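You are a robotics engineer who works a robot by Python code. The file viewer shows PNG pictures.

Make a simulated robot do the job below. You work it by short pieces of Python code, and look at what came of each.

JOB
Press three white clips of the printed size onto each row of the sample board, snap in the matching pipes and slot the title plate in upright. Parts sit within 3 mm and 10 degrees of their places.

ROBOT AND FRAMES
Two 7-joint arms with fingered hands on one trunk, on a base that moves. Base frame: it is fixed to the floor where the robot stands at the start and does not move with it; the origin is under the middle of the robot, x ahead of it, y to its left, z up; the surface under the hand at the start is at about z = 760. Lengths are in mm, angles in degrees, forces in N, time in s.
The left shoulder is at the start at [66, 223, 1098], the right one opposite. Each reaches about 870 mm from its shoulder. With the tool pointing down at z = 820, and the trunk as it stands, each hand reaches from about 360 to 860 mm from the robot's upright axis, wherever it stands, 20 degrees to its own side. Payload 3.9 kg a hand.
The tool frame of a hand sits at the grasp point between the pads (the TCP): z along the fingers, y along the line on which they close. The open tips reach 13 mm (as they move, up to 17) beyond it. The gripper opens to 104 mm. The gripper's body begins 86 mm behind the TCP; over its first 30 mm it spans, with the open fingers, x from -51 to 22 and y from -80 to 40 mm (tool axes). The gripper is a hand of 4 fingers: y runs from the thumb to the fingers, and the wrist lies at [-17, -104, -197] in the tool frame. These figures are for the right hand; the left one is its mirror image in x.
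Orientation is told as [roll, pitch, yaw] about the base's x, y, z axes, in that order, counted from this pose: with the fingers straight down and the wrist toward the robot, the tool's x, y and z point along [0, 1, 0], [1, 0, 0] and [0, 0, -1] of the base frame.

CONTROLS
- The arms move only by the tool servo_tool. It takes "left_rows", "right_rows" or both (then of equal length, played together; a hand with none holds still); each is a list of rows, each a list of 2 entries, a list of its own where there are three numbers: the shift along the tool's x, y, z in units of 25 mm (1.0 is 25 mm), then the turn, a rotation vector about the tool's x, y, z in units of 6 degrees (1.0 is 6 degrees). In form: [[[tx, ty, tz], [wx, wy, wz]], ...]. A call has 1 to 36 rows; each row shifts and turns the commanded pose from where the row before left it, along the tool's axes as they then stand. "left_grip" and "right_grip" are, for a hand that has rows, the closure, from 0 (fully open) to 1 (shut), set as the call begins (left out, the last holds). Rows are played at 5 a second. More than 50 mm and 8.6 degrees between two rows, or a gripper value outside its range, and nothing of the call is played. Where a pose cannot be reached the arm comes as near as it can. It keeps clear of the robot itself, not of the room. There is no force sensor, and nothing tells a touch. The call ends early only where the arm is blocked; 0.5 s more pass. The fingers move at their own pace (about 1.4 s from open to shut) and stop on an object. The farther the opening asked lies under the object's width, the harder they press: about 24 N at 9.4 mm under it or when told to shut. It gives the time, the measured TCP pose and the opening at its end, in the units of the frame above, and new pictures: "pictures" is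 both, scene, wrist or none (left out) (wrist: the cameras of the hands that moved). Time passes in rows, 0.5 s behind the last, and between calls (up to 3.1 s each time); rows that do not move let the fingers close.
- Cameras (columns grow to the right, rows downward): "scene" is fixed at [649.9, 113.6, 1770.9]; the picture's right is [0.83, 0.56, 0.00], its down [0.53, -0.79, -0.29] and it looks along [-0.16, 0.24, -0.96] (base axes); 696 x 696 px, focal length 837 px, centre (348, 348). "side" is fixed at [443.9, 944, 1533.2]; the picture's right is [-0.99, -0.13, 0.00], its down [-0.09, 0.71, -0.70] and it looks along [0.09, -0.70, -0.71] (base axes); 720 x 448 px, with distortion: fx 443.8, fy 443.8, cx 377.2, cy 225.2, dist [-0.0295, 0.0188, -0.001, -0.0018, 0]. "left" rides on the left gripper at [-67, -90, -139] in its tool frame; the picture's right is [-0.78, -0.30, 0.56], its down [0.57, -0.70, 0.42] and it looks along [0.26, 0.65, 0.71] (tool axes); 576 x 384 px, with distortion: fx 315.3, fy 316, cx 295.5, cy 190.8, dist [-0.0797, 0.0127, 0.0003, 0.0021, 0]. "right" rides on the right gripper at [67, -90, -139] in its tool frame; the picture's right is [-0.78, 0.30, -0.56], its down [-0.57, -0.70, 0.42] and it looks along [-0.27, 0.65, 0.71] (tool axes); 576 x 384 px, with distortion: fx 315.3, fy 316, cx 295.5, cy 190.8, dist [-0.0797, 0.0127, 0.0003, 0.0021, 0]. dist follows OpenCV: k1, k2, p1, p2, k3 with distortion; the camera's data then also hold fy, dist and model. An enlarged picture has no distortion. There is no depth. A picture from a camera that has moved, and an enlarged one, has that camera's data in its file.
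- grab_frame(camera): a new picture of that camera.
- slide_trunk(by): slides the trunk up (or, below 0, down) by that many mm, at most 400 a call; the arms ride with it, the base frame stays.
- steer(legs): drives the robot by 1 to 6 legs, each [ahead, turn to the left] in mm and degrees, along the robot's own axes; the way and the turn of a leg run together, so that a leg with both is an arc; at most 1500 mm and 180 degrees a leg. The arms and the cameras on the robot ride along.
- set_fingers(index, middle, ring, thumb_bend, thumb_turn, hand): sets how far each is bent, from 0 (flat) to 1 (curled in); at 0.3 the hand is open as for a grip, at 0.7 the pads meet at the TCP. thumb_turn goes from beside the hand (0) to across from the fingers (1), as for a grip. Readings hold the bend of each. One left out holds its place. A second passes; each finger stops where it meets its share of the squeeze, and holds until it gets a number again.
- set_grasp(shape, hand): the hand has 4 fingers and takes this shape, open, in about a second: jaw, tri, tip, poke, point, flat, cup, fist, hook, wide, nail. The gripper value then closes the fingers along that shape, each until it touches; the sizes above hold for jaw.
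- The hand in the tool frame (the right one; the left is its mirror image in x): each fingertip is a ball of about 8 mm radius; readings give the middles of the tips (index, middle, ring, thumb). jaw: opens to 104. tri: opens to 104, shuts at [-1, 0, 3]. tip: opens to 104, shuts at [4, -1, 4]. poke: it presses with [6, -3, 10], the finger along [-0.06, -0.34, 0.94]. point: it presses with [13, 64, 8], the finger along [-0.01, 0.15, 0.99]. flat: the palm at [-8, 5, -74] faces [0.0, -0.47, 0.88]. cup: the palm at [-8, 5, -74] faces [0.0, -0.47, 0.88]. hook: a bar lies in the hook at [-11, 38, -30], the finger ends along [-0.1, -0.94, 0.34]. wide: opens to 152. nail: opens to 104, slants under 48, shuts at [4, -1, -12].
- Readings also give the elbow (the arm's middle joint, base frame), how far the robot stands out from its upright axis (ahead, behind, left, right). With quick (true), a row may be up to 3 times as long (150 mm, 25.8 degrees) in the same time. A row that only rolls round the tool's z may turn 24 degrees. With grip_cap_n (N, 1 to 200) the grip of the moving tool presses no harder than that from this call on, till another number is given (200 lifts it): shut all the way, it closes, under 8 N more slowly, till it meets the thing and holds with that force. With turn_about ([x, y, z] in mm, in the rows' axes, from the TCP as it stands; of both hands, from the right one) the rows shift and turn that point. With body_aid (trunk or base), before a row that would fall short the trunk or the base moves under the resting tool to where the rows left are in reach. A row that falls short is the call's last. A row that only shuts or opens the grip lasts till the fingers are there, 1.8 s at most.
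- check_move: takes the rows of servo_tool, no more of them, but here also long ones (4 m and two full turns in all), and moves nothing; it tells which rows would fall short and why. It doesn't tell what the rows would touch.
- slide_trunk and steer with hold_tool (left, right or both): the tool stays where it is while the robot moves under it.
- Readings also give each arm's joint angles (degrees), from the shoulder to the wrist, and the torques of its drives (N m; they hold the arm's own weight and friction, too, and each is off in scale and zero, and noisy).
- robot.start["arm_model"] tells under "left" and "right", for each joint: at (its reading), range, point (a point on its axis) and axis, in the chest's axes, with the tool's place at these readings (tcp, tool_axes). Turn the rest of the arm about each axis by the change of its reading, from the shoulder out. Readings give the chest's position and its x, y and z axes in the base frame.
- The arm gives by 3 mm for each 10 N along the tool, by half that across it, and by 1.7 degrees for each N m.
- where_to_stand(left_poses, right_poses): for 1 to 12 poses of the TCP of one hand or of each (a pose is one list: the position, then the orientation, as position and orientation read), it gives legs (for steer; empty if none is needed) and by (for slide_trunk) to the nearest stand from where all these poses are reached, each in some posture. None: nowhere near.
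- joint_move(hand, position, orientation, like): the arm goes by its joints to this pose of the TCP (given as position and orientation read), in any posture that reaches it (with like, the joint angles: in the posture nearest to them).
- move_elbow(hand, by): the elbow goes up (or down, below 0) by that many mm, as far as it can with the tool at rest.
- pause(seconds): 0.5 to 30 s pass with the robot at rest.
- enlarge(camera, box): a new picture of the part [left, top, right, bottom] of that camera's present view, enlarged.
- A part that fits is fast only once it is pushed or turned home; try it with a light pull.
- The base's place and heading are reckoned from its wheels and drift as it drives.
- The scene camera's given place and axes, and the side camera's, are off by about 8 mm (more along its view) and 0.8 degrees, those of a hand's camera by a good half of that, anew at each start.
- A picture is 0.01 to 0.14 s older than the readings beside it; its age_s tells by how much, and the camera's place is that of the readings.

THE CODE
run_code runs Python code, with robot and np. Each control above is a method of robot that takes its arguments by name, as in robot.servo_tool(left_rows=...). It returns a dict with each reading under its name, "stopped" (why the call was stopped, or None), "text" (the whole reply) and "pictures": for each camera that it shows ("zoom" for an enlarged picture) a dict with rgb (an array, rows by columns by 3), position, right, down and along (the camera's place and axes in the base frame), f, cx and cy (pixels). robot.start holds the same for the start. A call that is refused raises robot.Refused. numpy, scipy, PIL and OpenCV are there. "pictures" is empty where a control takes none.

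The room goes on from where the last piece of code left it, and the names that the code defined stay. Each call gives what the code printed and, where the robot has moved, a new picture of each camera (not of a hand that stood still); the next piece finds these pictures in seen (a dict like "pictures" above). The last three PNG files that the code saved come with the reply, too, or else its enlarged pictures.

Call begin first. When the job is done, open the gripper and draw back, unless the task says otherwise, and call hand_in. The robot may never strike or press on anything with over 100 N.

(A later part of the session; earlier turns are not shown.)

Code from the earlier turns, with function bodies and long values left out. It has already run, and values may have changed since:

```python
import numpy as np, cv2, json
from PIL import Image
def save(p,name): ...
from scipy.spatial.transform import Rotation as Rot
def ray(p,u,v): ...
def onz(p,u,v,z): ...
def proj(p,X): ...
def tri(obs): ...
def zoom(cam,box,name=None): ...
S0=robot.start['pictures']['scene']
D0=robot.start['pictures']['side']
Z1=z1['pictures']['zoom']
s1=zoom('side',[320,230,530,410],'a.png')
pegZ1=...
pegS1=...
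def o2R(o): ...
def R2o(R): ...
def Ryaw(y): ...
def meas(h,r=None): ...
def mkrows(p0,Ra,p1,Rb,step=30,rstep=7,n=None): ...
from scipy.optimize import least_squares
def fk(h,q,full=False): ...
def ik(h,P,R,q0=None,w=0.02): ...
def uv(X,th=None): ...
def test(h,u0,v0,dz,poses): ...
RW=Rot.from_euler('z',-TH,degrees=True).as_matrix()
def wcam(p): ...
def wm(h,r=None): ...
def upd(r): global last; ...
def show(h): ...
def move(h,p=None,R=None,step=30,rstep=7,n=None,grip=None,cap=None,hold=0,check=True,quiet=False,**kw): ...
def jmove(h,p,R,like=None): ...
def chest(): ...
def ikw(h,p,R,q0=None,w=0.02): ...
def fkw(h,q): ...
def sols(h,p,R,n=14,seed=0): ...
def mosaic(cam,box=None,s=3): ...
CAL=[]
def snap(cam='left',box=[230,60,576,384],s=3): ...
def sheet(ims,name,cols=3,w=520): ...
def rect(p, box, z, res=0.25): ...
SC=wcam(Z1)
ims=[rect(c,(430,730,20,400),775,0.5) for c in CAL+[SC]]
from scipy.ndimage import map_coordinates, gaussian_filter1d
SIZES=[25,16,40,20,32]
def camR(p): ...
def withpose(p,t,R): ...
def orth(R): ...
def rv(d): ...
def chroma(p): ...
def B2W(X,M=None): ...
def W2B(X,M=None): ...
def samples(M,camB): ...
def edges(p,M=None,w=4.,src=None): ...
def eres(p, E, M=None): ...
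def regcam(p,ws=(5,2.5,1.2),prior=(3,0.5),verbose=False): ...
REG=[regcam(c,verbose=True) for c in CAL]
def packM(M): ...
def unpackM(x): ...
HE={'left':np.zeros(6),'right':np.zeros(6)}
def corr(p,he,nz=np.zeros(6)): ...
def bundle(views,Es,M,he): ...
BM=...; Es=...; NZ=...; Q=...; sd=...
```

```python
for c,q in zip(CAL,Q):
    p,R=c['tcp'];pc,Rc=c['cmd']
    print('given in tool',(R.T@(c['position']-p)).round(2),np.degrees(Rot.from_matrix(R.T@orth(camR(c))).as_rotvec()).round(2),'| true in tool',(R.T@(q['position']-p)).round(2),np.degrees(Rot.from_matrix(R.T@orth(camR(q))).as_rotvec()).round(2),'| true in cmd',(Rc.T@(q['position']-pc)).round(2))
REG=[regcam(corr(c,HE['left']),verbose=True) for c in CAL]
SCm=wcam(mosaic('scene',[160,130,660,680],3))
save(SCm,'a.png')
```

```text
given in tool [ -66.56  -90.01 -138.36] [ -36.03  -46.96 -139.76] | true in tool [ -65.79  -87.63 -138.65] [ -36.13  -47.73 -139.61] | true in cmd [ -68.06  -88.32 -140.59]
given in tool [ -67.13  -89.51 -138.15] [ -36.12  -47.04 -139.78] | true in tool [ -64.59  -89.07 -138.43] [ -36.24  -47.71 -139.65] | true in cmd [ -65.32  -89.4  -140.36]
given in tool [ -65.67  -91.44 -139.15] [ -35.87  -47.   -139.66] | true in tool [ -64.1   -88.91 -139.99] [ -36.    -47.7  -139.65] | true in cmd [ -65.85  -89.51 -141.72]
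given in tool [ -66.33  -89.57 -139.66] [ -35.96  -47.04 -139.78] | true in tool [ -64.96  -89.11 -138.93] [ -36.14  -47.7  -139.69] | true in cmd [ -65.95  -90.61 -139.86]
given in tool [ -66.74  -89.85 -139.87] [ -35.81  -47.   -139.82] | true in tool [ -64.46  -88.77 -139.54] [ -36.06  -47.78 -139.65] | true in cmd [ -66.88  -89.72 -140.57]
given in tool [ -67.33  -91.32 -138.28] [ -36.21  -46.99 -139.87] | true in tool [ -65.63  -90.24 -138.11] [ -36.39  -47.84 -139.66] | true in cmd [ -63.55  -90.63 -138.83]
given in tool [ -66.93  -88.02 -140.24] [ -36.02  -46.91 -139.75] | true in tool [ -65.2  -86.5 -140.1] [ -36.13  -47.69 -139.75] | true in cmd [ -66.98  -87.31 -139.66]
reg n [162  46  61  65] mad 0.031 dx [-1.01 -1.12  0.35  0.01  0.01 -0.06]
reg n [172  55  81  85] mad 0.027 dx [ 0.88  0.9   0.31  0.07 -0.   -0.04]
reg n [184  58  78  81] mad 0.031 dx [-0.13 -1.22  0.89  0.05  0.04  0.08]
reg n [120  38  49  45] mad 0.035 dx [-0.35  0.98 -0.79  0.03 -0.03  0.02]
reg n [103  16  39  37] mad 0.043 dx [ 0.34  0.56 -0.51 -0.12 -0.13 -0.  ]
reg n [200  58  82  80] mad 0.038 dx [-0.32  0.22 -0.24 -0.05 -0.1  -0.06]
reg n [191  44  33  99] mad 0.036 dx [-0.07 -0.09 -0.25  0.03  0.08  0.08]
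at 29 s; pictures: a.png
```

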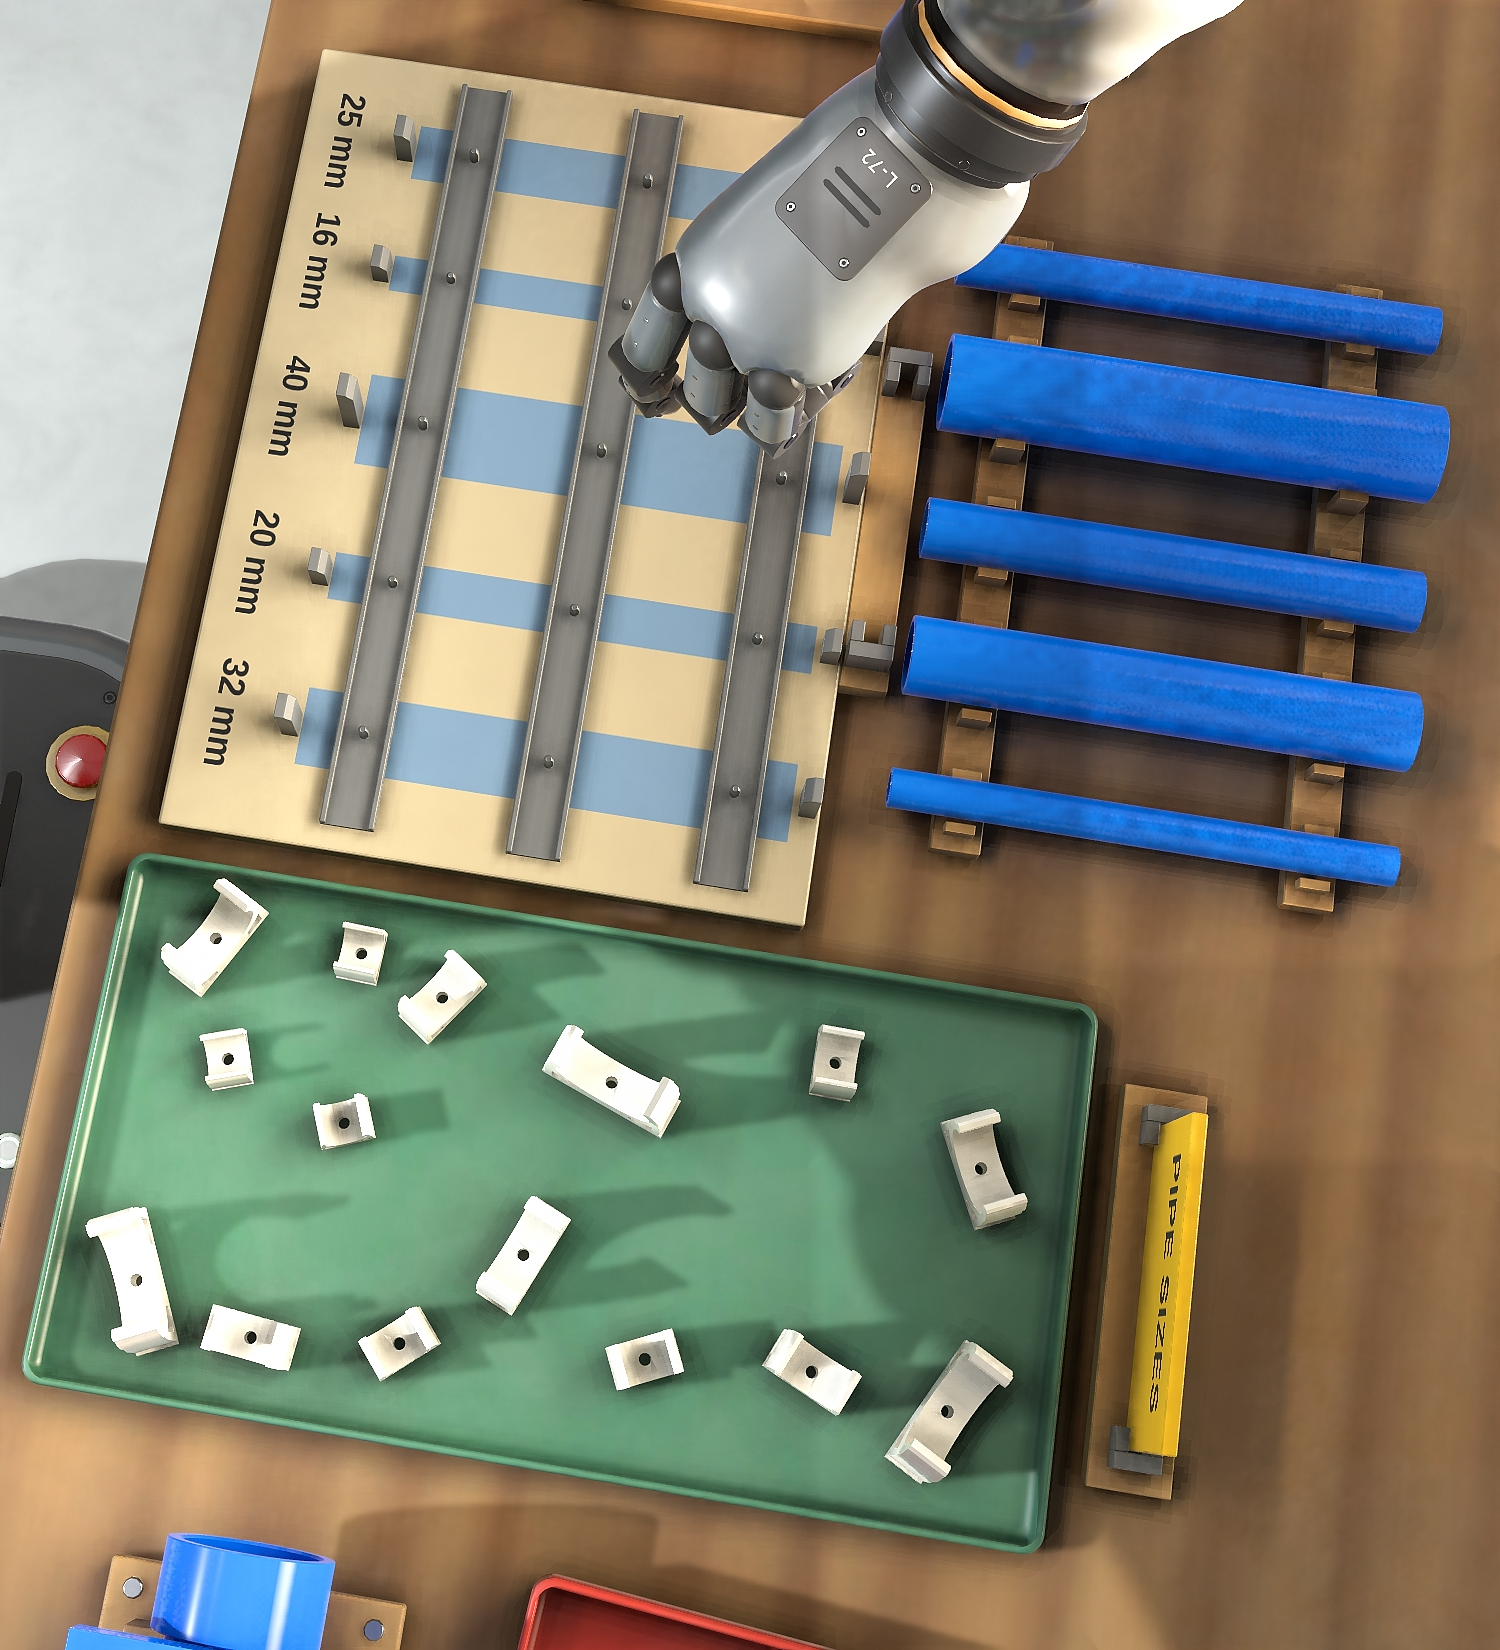

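```python
def peg(size,j,z=0.): return B2W([BM['ra'][j],BM['b'][SIZES.index(size)],z])
def pnp(p,X,px,prior=(10,1)):
    R_=orth(camR(p))
    f=lambda x:np.r_[(proj(withpose(p,p['position']+x[:3],rv(x[3:])@R_),X)-px).ravel(),x[:3]/prior[0],x[3:]/prior[1]]
    s=least_squares(f,np.zeros(6));x=s.x;print('pnp',x.round(2),np.abs(s.fun[:-6]).mean().round(2))
    return withpose(p,p['position']+x[:3],rv(x[3:])@R_)
X=np.array([peg(k,j,4) for k in SIZES for j in range(3)])
sc=pnp(wcam(Z1),X,np.array([a for k in SIZES for a in pegZ1[k]],float))
sc=regcam(withpose(SCm,sc['position'],camR(sc)),prior=(6,1),verbose=True)
print(sc['position'],RW@S0['position'])
SCP=(sc['position'].copy(),camR(sc).copy())
sdm=wcam(mosaic('side',[220,180,540,430],4))
sd_=pnp(wcam(s1),X,np.array([a for k in SIZES for a in pegS1[k]],float))
sd_=regcam(withpose(sdm,sd_['position'],camR(sd_)),prior=(6,1),verbose=True)
print(sd_['position'],RW@D0['position'])
SDP=(sd_['position'].copy(),camR(sd_).copy())
save(sdm,'b.png')
holes=[(215,939),(360,954),(442,997),(228,1058),(344,1123),(611,1082),(834,1063),(980,1169),(136,1280),(250,1337),(399,1344),(523,1254),(644,1359),(811,1372),(947,1411)]
H0=np.array([onz(sc,*h,771) for h in holes]);print(H0)
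im=rect(sc,(425,885,-205,45),764,0.25);Image.fromarray(im).save('a.png')
```

```text
pnp [ -1.37  20.94 -23.51  -0.53   0.1    1.41] 0.42
reg n [191  63  69  88] mad 0.022 dx [-1.25  5.8   3.72 -0.36 -0.06 -0.02]
[ 633.79 -147.18 1751.11] [ 636.42 -173.93 1770.9 ]
pnp [-4.57 12.12  5.67  0.39 -0.05  0.55] 0.51
reg n [ 63  12 101 105] mad 0.09 dx [-2.24  6.92 -9.34 -0.69 -0.    0.17]
[ 796.77  684.19 1529.53] [ 803.59  665.15 1533.2 ]
[[ 466.65   -8.75  771.  ]
 [ 524.01   -4.66  771.  ]
 [ 558.9   -15.67  771.  ]
 [ 481.5   -53.42  771.  ]
 [ 530.81  -70.01  771.  ]
 [ 629.51  -36.65  771.  ]
 [ 713.43  -14.41  771.  ]
 [ 774.38  -44.65  771.  ]
 [ 464.78 -141.37  771.  ]
 [ 511.7  -154.25  771.  ]
 [ 567.49 -146.96  771.  ]
 [ 607.56 -106.37  771.  ]
 [ 659.19 -136.25  771.  ]
 [ 721.66 -129.96  771.  ]
 [ 773.73 -134.96  771.  ]]
at 29 s; pictures: b.png, a.png
```

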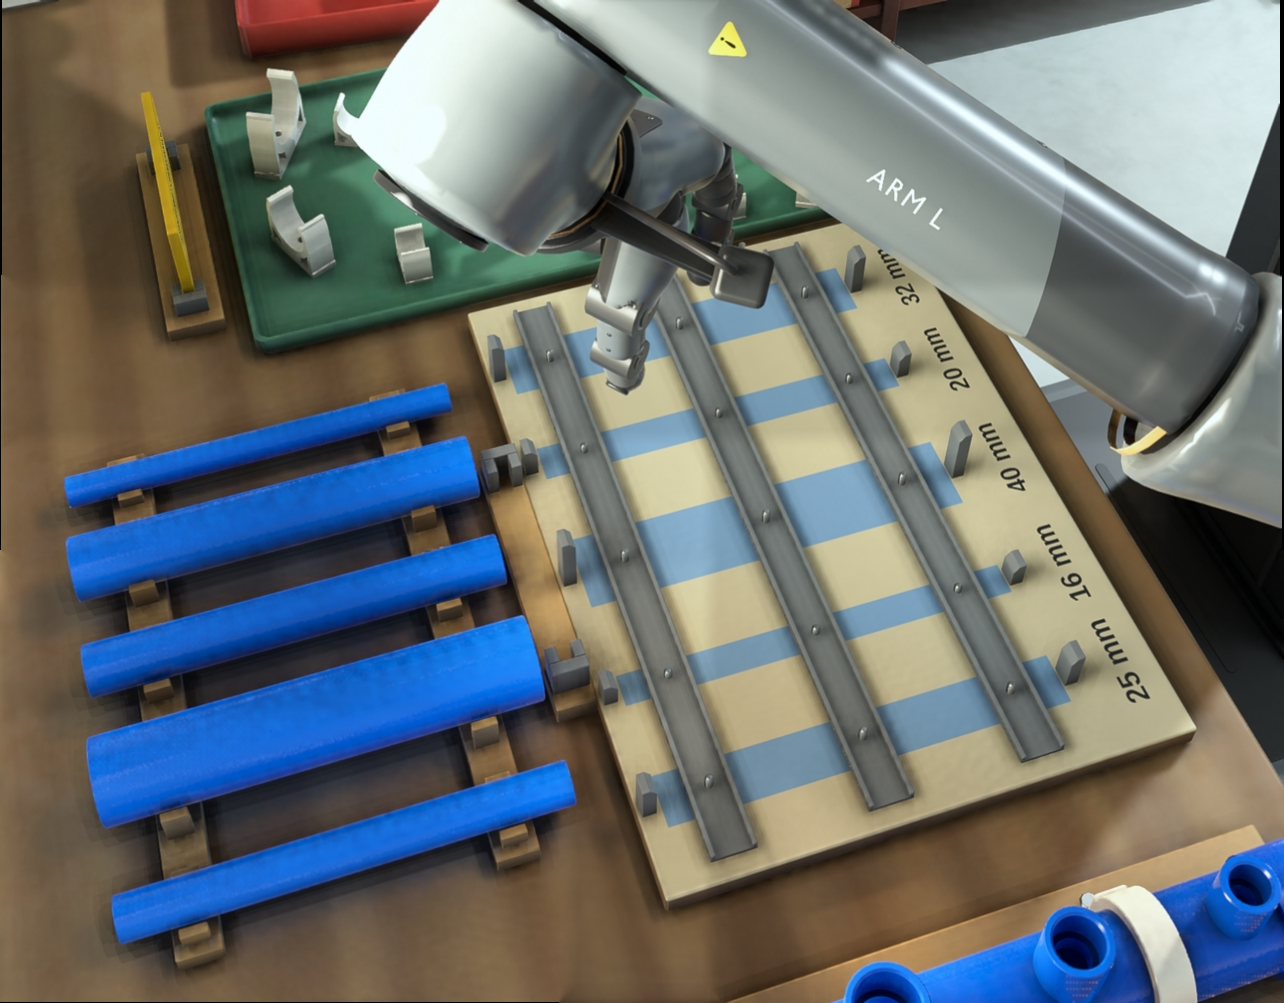

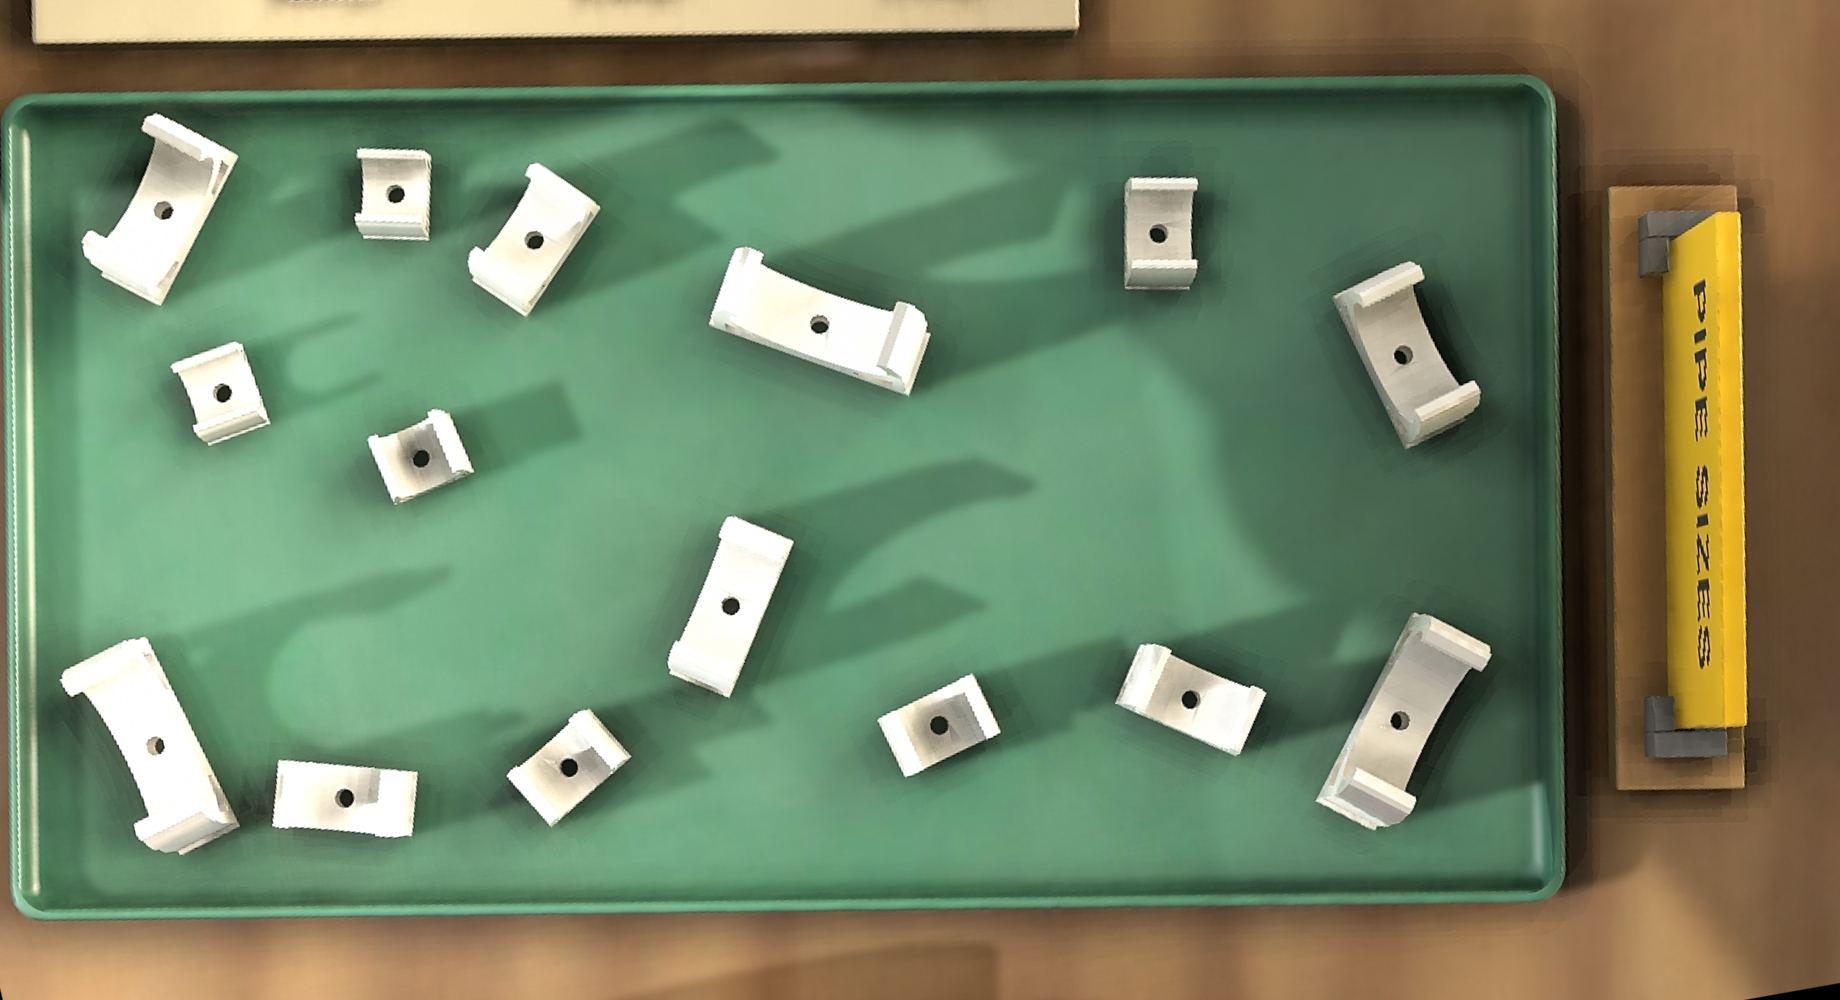

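```python
TV=[]
for p,R in [((660,20,870),-90),((600,-40,860),-90),((740,-80,860),-90),((640,-70,860),-45)]:
    try:
        move('left',p,R,hold=2)
        TV.append(snap(box=[270,60,576,384],s=4))
    except RuntimeError as e: print(p,R,e)
sheet([c['rgb'] for c in TV],'a.png',2,900)
```

```text
left t 30.6 pos [660.2  19.9 869.3] ori [  0.    0.2 -90.2] meas-cmd [ 0.2 -0.1 -0.7] [ 0.2 -0.  -0.2] w 51.7 q [57, 40, -49, 104, 87, -71, -26]
left t 31.9 pos [598.2 -38.4 860.6] ori [  0.    0.3 -90.2] meas-cmd [-1.8  1.6  0.6] [ 0.3 -0.  -0.2] w 51.7 q [56, 36, -55, 113, 78, -68, -14]
left t 33.5 pos [738.3 -78.5 857.8] ori [  0.    0.2 -90.3] meas-cmd [-1.7  1.5 -2.2] [ 0.2 -0.  -0.3] w 51.7 q [71, 16, -53, 69, 86, -70, -36]
left t 35.7 pos [637.8 -69.6 859.9] ori [  0.2   0.1 -44.8] meas-cmd [-2.2  0.4 -0.1] [ 0.2 -0.1  0.2] w 51.7 q [58, 29, -63, 112, 42, -72, 42]
at 36 s; pictures: scene, left, side, a.png
```

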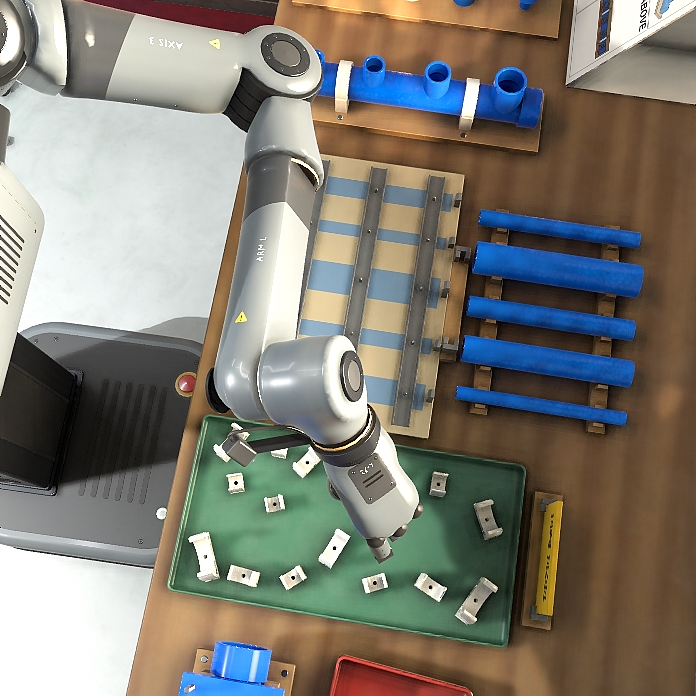

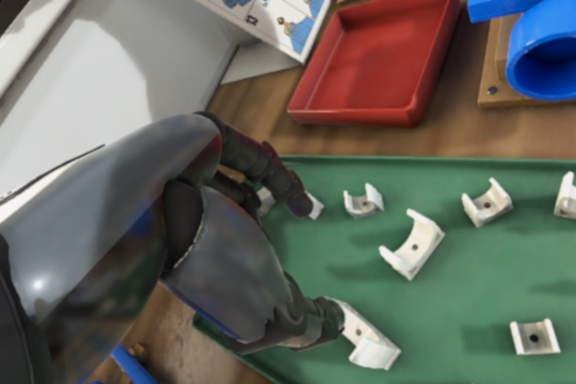

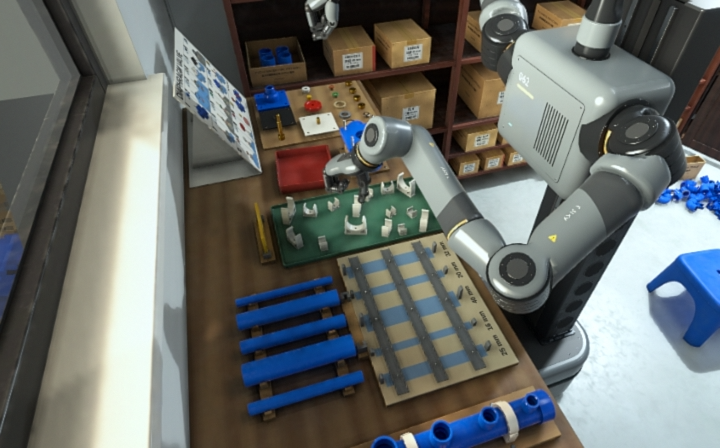

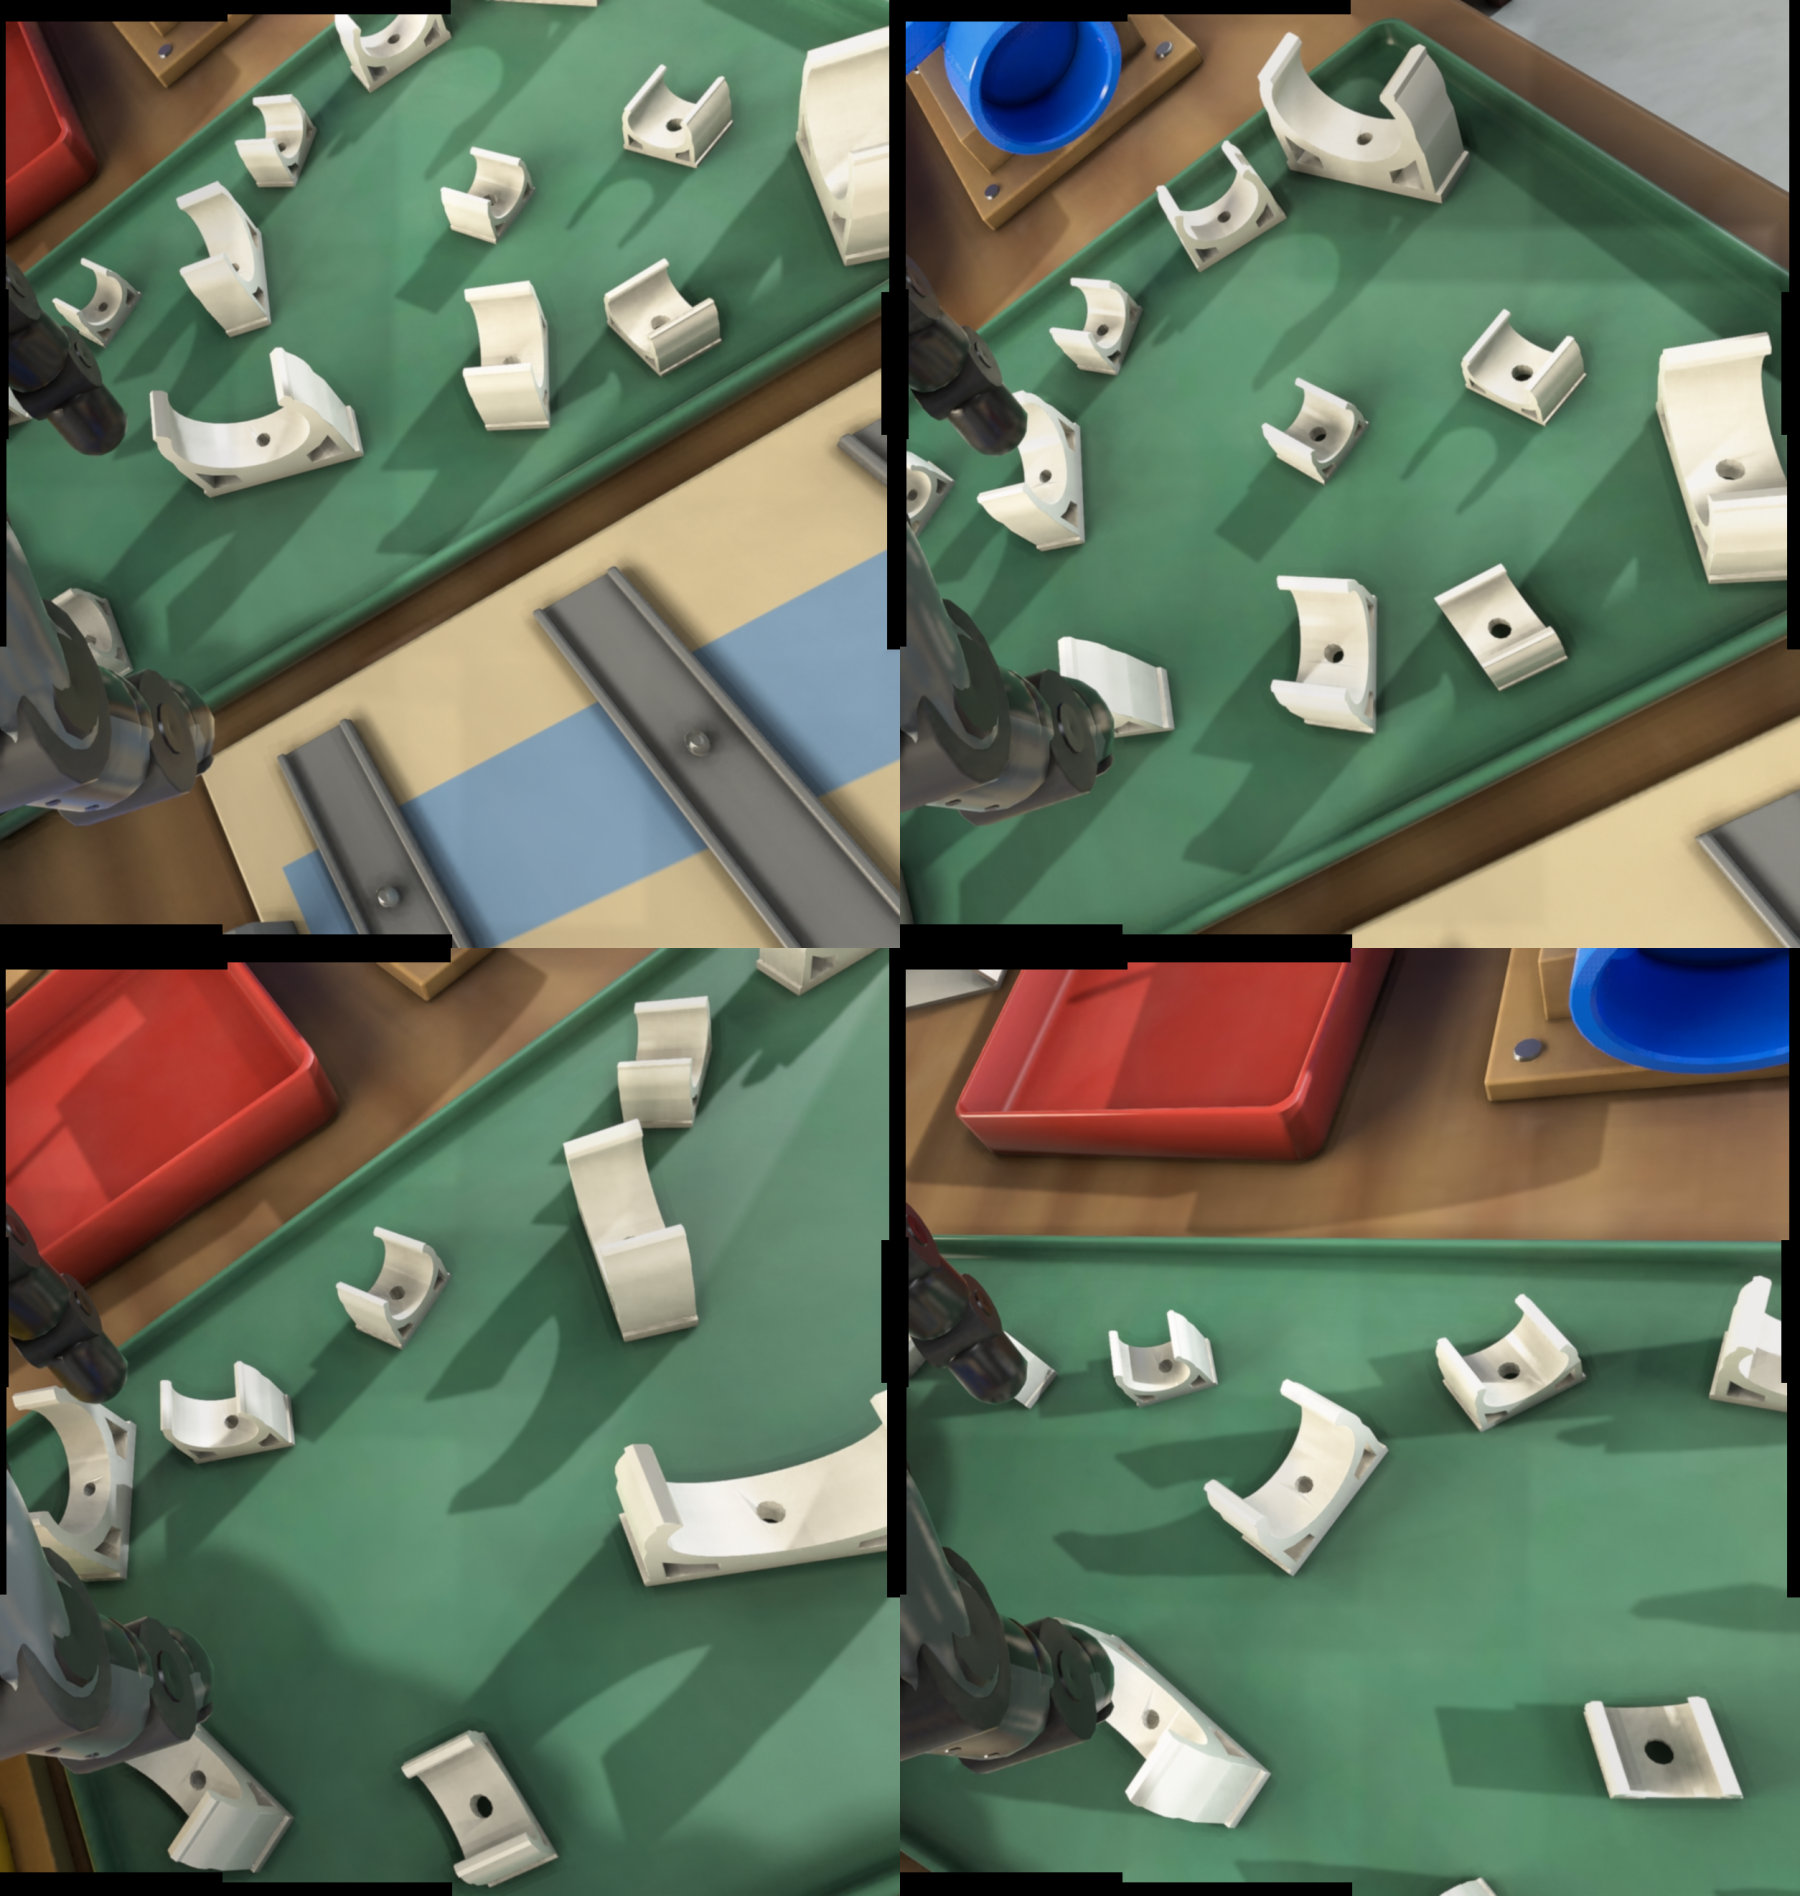

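```python
CSZ=[32,16,25,16,16,40,20,32,40,25,20,32,20,25,40]
CAX=[63,90,57,108,22,-20,90,116,118,-3,42,69,25,-25,62]
def findhole(p,X,rad=2.3,win=4.0):
    c=proj(p,X);H,W=p['rgb'].shape[:2]
    k=p['f']/((X-p['position'])@p['along']);r=int(k*(rad+win))
    x0,y0=int(c[0])-r,int(c[1])-r
    if x0<0 or y0<0 or x0+2*r>=W or y0+2*r>=H: return None
    g=cv2.GaussianBlur(p['rgb'][y0:y0+2*r,x0:x0+2*r].astype(np.float32).mean(2),(0,0),0.8)
    ks=int(k*rad*2*1.5)|1
    bh=cv2.morphologyEx(g,cv2.MORPH_CLOSE,cv2.getStructuringElement(cv2.MORPH_ELLIPSE,(ks,ks)))
    m=((bh-g)/np.maximum(bh,1)>0.17)&(bh>130)
    n,lab,st,cen=cv2.connectedComponentsWithStats(m.astype(np.uint8));best=None
    for i in range(1,n):
        a=st[i,4]/(np.pi*(k*rad)**2)
        if not 0.45<a<1.7 or st[i,0]==0 or st[i,1]==0 or st[i,0]+st[i,2]==2*r or st[i,1]+st[i,3]==2*r: continue
        cs=cv2.findContours((lab==i).astype(np.uint8),cv2.RETR_EXTERNAL,cv2.CHAIN_APPROX_NONE)[0][0]
        if len(cs)<6: continue
        e=cv2.fitEllipse(cs);fill=st[i,4]/(np.pi*(e[1][0]+1)*(e[1][1]+1)/4)
        if fill<0.9 or min(e[1])/max(e[1])<0.45: continue
        d=np.hypot(*(np.array(e[0])-r))
        if best is None or d<best[0]: best=(d,np.array(e[0])+[x0+.5,y0+.5],np.array(e[1])/k)
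    return None if best is None else best[1:]
views=[sc]+[corr(v,HE['left']) for v in TV]
obs=[]
for vi,v in enumerate(views):
    for i in range(15):
        h=findhole(v,H0[i])
        if h is not None: obs.append((vi,i,h[0]));print(vi,i,(h[0]-proj(v,H0[i])).round(1),h[1].round(1),end=' | ')
    print()
def f(x):
    P=x[:45].reshape(15,3);r=[]
    vs=[sc]+[corr(TV[k],HE['left'],x[45+6*k:51+6*k]) for k in range(len(TV))]
    for vi,i,px in obs:
        v=vs[vi];k=v['f']/((P[i]-v['position'])@v['along']);r.append((proj(v,P[i])-px)/k/0.15)
    for k in range(len(TV)): r+=[x[45+6*k:48+6*k]/0.65,x[48+6*k:51+6*k]/0.08]
    for s in SIZES:
        ii=[i for i in range(15) if CSZ[i]==s];r.append((P[ii,2]-P[ii,2].mean())/0.1)
    r.append((P[:,2]-771)/10)
    r.append(eres(vs[1],E0)/0.2)
    return np.concatenate(r)
E0=regcam(views[1],verbose=True)['E']
s=least_squares(f,np.r_[H0.ravel(),np.zeros(6*len(TV))],loss='soft_l1');H1=s.x[:45].reshape(15,3)
print(np.c_[CSZ,H1]);print(s.x[45:].reshape(-1,6));print(np.abs(s.fun[:2*len(obs)]).mean()*.15)
TVr=[corr(TV[k],HE['left'],s.x[45+6*k:51+6*k]) for k in range(len(TV))]
```

```text
0 0 [ 1.  -0.3] [4.5 4.6] | 0 1 [ 1.6 -0.2] [4.4 4.6] | 0 2 [0.2 0.7] [4.6 4.7] | 0 3 [0.2 1.2] [4.5 4.9] | 0 4 [-0.7 -0.9] [4.3 5.6] | 0 5 [0.7 0.6] [4.7 4.8] | 0 6 [ 1.4 -0.1] [4.5 4.7] | 0 7 [ 1.  -0.3] [4.4 5.1] | 0 8 [0.8 0.1] [4.4 4.5] | 0 9 [0.6 0.6] [4.7 4.9] | 0 10 [ 0.6 -0.4] [4.7 4.9] | 0 11 [0.4 1. ] [4.7 4.8] | 0 12 [1.1 0.4] [4.8 5.4] | 0 13 [ 0.8 -0. ] [4.5 5. ] | 0 14 [0.4 0.7] [4.6 4.9] | 
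1 1 [4.6 8.4] [3.1 5.2] | 1 3 [3.9 6.5] [3.8 4.9] | 1 5 [-11.1  -8.7] [4.1 4.7] | 1 6 [2.1 5.2] [2.5 4.1] | 1 10 [ 6.5 -0.6] [3.6 6. ] | 1 12 [0.5 3.3] [3.5 4.7] | 
2 0 [-15.   -4.5] [4.  6.2] | 2 1 [-3.   5.5] [4.5 5.6] | 2 2 [-6.6 -3.1] [4.6 5.1] | 2 3 [-4.6  4.7] [4.1 5.4] | 2 4 [2.2 4.8] [4.1 5. ] | 2 11 [-10.   -4.8] [3.8 4.6] | 
3 5 [ -8.1 -17.2] [4.4 6.2] | 3 6 [-3.9  0.9] [4.6 5.8] | 3 7 [-10.7  -4.4] [4.3 5.4] | 3 12 [-3.3 -0.8] [4.1 4.8] | 3 13 [-5.1 -3.5] [4.3 4.6] | 3 14 [-14.6 -13.1] [3.6 4.7] | 
4 4 [11.5  6.2] [4.6 6.5] | 4 5 [-7.5 -8.8] [4.3 5.2] | 4 11 [ 0.8 -7.4] [4.6 4.6] | 4 12 [ 7.2 -0.6] [4.  6.2] | 
reg n [31  5  2 11] mad 0.019 dx [-0.84 -1.29 -1.63 -0.03 -0.25  0.02]
[[  32.    467.7    -9.1   774.03]
 [  16.    524.4    -4.27  769.09]
 [  25.    559.06  -16.04  771.81]
 [  16.    481.59  -53.65  769.06]
 [  16.    530.41  -69.57  769.08]
 [  40.    629.85  -37.43  776.8 ]
 [  20.    713.89  -14.18  769.98]
 [  32.    774.29  -44.78  774.02]
 [  40.    466.11 -141.39  776.81]
 [  25.    512.08 -154.42  771.81]
 [  20.    566.39 -146.96  769.99]
 [  32.    607.87 -106.79  774.02]
 [  20.    659.6  -136.47  769.99]
 [  25.    721.87 -129.92  771.81]
 [  40.    773.05 -135.31  776.83]]
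[[ 0.17 -1.26 -0.98 -0.04  0.   -0.01]
 [-0.5   0.41  0.32  0.02  0.02 -0.02]
 [-0.06  0.39 -1.    0.02 -0.    0.03]
 [ 0.91  0.51  0.45  0.   -0.01  0.1 ]]
0.07738668834727437
at 36 s; pictures: none, as the robot has not moved
```

```python
def planeview(p,O,ex,ey,xr,yr,res=0.1,grid=5):
    xs=np.arange(xr[0],xr[1],res);ys=np.arange(yr[1],yr[0],-res)
    X=O+xs[None,:,None]*np.array(ex,float)+ys[:,None,None]*np.array(ey,float)
    px=proj(p,X.reshape(-1,3)).astype(np.float32).reshape(len(ys),len(xs),2)-0.5
    im=cv2.remap(p['rgb'],px[...,0],px[...,1],cv2.INTER_CUBIC)
    if grid:
        ov=im.copy()
        for x in np.arange(np.ceil(xr[0]/grid)*grid,xr[1],grid):
            c=int(round((x-xr[0])/res));cv2.line(ov,(c,0),(c,len(ys)),(255,0,0) if x==0 else (255,120,0),1)
            if x%(2*grid)==0: cv2.putText(im,'%g'%x,(c+2,12),0,0.4,(255,255,0));cv2.putText(ov,'%g'%x,(c+2,12),0,0.4,(255,255,0))
        for y in np.arange(np.ceil(yr[0]/grid)*grid,yr[1],grid):
            c=int(round((yr[1]-y)/res));cv2.line(ov,(0,c),(len(xs),c),(255,0,0) if y==0 else (255,120,0),1)
            if y%(2*grid)==0: cv2.putText(im,'%g'%y,(2,c-2),0,0.4,(255,255,0));cv2.putText(ov,'%g'%y,(2,c-2),0,0.4,(255,255,0))
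        im=cv2.addWeighted(im,0.55,ov,0.45,0)
    return im
def face(i,v,zf=764):
    a=np.radians(CAX[i]);ex=np.array([np.cos(a),np.sin(a),0]);n=np.array([-ex[1],ex[0],0])
    O=np.r_[H1[i,:2],zf]
    if (v['position']-O)@n<0: n=-n
    D=CSZ[i];return planeview(v,O+8*n,ex,[0,0,1],(-D*0.85,D*0.85),(-0.15*D,1.35*D),res=D*1.7/600)
sheet([face(5,TVr[0]),face(8,TVr[1]),face(11,TVr[3]),face(9,TVr[1]),face(12,TVr[3]),face(3,TVr[0])],'a.png',3,600)
```

```text
at 36 s; pictures: a.png
```

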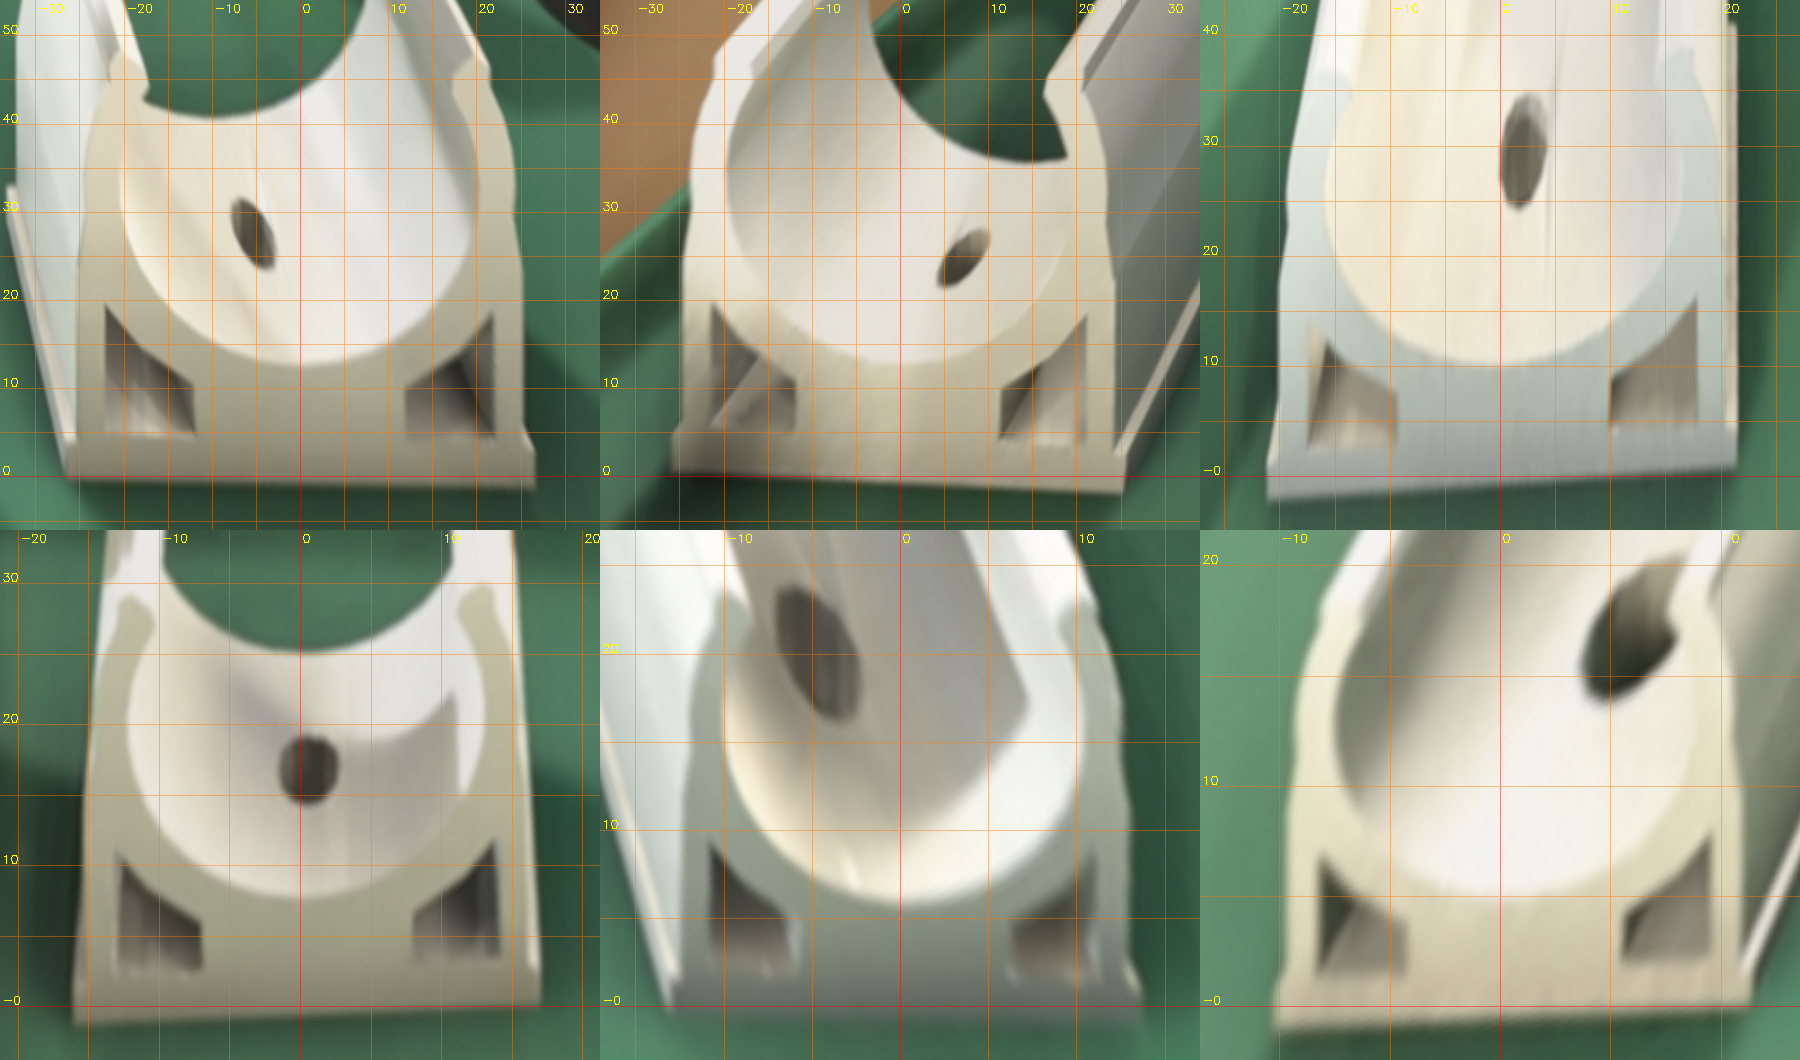

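```python
CP=np.array([0.665,0.09,0.633,0.14,0.59,0.607,0.74,0.835,0.505,0.61,0.535,1.125,0.54,1.18,0.49,1.21,0.437,1.115,8.0])
def profile(D,cp=None):
    bl,bh,wl,wh0,wh1,nl,nh,zc,ri,ro,ax,az,bx,bz,tx,tz,lx,lz,hw=(CP if cp is None else cp)
    P=[(bl,0),(bl,bh),(wl,wh0),(wl,wh1),(nl,nh)]
    P+=[(ro*np.cos(t),zc+ro*np.sin(t)) for t in np.radians([0,8,16,22])]
    P+=[(ax,az),(bx,bz),(tx,tz),(lx,lz)]
    P+=[(ri*np.cos(t),zc+ri*np.sin(t)) for t in np.radians(np.arange(24,-85,-12))]
    P=np.array(P)*D;return np.r_[P,P[::-1]*[-1,1]],hw
def clipverts(D,cp=None):
    P,hw=profile(D,cp);n=len(P)
    return np.r_[np.c_[P[:,0],np.full(n,-hw),P[:,1]],np.c_[P[:,0],np.full(n,hw),P[:,1]]],n   # x long axis, y width, z up
def clipmask(p,D,t,R,ss=4):
    V,n=clipverts(D);px=proj(p,V@R.T+t);lo=np.floor(px.min(0))-6;hi=np.ceil(px.max(0))+6
    q=((px-lo)*ss-0.5);m=np.zeros(((hi-lo)[::-1]*ss).astype(int),np.uint8);qi=np.round(q*16).astype(np.int32)
    for poly in [qi[:n],qi[n:]]+[qi[[i,(i+1)%n,n+(i+1)%n,n+i]] for i in range(n)]: cv2.fillPoly(m,[poly],1,shift=4)
    return m,lo,ss,px,n
def silsamples(p,D,t,R,sp=3.0):
    m,lo,ss,px,n=clipmask(p,D,t,R);out=[]
    def ins(x):
        j=((x-lo)*ss).astype(int);return m[j[1],j[0]]
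    for a,b in [(i,(i+1)%n) for i in range(n)]+[(n+i,n+(i+1)%n) for i in range(n)]+[(i,n+i) for i in range(n)]:
        d=px[b]-px[a];L=np.hypot(*d)
        if L<2: continue
        nn=np.array([d[1],-d[0]])/L;k=max(1,int(L/sp))
        for s in (np.arange(k)+0.5)/k:
            x=px[a]+s*d;i1,i2=ins(x+nn*0.6),ins(x-nn*0.6)
            if i1!=i2:
                o=-nn if i1 else nn
                if not ins(x+o*4) and ins(x-o*2.5): out.append((a,b,s,*x,*o))
    return np.array(out)
def clipedges(p,D,t,R,w,bg='green'):
    S=silsamples(p,D,t,R);im=p['rgb'];out=[]
    if 'sm' not in p: p['sm']=cv2.GaussianBlur(im.astype(np.float32),(0,0),0.6)
    sm=p['sm'];ts=np.arange(-w-4,w+4.01,0.25)
    px=S[:,None,3:5]+ts[None,:,None]*S[:,None,5:7]
    c=np.stack([map_coordinates(sm[...,k],[px[...,1]-.5,px[...,0]-.5],order=1,cval=0) for k in range(3)],-1)
    for k in range(len(S)):
        r=c[k,:,0] if bg=='green' else c[k].mean(1)
        if c[k].sum(1).min()<5: continue
        g=-np.gradient(gaussian_filter1d(np.log(r+10),3));i=16+np.argmax(g[16:-16])
        a=c[k,i-13:i-8].mean(0);b=c[k,i+9:i+14].mean(0)
        if a.mean()<85 or (a.max()-a.min())/a.max()>0.25: continue
        if bg=='green':
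            if not(b[1]>1.22*b[0] and b[1]>1.05*b[2]): continue
        elif b.mean()>0.75*a.mean(): continue
        hi,lo=r[i-13:i-8].mean(),r[i+9:i+14].mean()
        if hi-lo<30: continue
        seg=r[i-9:i+10]-(hi+lo)/2;z=np.where((seg[:-1]>0)&(seg[1:]<=0))[0]
        if len(z)!=1: continue
        tt=ts[i-9+z[0]]+0.25*seg[z[0]]/(seg[z[0]]-seg[z[0]+1])
        out.append((*S[k,:3],*(S[k,3:5]+tt*S[k,5:7]),*S[k,5:7]))
    return np.array(out).reshape(-1,7)
def cres(p,D,t,R,E,cp=None):
    V,n=clipverts(D,cp);a=E[:,0].astype(int);b=E[:,1].astype(int)
    X=(V[a]*(1-E[:,2:3])+V[b]*E[:,2:3])@R.T+t
    return ((proj(p,X).reshape(-1,2)-E[:,3:5])*E[:,5:7]).sum(1)
CL=np.c_[H1[:,:2],np.array(CAX,float)];ZF=763.6;BIAS=np.zeros(2)
views=[sc]+TVr;base=[sc]+TV;nzs=np.r_[np.zeros(6),s.x[45:]].reshape(-1,6);CP0=CP.copy()
def vw(k,nz): return withpose(sc,SCP[0]+nz[:3],SCP[1]) if k==0 else corr(base[k],HE['left'],nz)
for w in (7,4,2):
    O=[]
    for k in range(5):
        v=vw(k,nzs[k]);v['sm']=base[k].setdefault('sm',cv2.GaussianBlur(base[k]['rgb'].astype(np.float32),(0,0),0.6))
        for i in range(15):
            t=np.r_[CL[i,:2],ZF];c=proj(v,t)
            if not(0<c[0]<v['rgb'].shape[1] and 0<c[1]<v['rgb'].shape[0]): continue
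            E=clipedges(v,CSZ[i],t,rv([0,0,CL[i,2]]),w if k else max(2,w/2))
            if len(E)>15: O.append((k,i,E))
    def f(x):
        cl=x[:45].reshape(15,3);nz=x[45:69].reshape(4,6);cp=x[69:88];r=[]
        vs=[sc]+[vw(k+1,nz[k]) for k in range(4)]
        for k,i,E in O:
            e=(cres(vs[k],CSZ[i],np.r_[cl[i,:2],x[88]],rv([0,0,cl[i,2]]),E,cp)+x[89+(k>0)])/0.4
            r.append(np.sign(e)*np.sqrt(np.log1p(e*e))*0.5)
        return np.concatenate(r+[(nz[:,:3]/0.65).ravel(),(nz[:,3:]/0.08).ravel(),(cp-CP0)/np.r_[np.full(18,0.015),0.5],eres(vs[1],E0)/0.2])
    s2_=least_squares(f,np.r_[CL.ravel(),nzs[1:].ravel(),CP,ZF,BIAS],max_nfev=15,x_scale='jac');x=s2_.x
    CL=x[:45].reshape(15,3);nzs[1:]=x[45:69].reshape(4,6);CP=x[69:88];ZF=x[88];BIAS=x[89:91]
    print(w,len(O),ZF,BIAS,np.median(np.abs(np.concatenate([cres(vw(k,nzs[k]),CSZ[i],np.r_[CL[i,:2],ZF],rv([0,0,CL[i,2]]),E)+BIAS[int(k>0)] for k,i,E in O]))))
print(np.c_[CSZ,CL]);print(CP.round(3).tolist());print(nzs)
```

```text
7 51 763.4543908797712 [0.17 0.42] 0.13342433900450168
4 51 763.4732146286036 [0.16 0.41] 0.12583013095742063
2 51 763.4705115109807 [0.16 0.41] 0.12658200064437447
[[  32.    467.48   -8.95   62.5 ]
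 [  16.    524.23   -4.11   88.29]
 [  25.    559.03  -15.93   55.64]
 [  16.    481.24  -53.58  109.75]
 [  16.    530.43  -69.71   23.06]
 [  40.    629.81  -37.43  -19.48]
 [  20.    714.09  -14.06   89.8 ]
 [  32.    774.4   -44.72  115.87]
 [  40.    465.91 -141.45  116.34]
 [  25.    512.02 -154.41   -5.01]
 [  20.    567.42 -146.79   41.44]
 [  32.    607.78 -106.73   67.56]
 [  20.    659.61 -136.27   25.62]
 [  25.    721.96 -129.94  -23.45]
 [  40.    773.09 -135.27   62.86]]
[0.66, 0.099, 0.627, 0.112, 0.6, 0.601, 0.749, 0.836, 0.506, 0.609, 0.537, 1.116, 0.532, 1.19, 0.453, 1.195, 0.422, 1.126, 7.982]
[[ 0.    0.    0.    0.    0.    0.  ]
 [ 0.31 -1.3  -0.94 -0.01  0.1  -0.02]
 [-0.5   0.53  0.66  0.1   0.08 -0.08]
 [-0.    0.26 -0.95  0.17  0.04 -0.01]
 [ 0.93  0.38  0.16  0.05  0.04  0.11]]
at 36 s; pictures: none, as the robot has not moved
```

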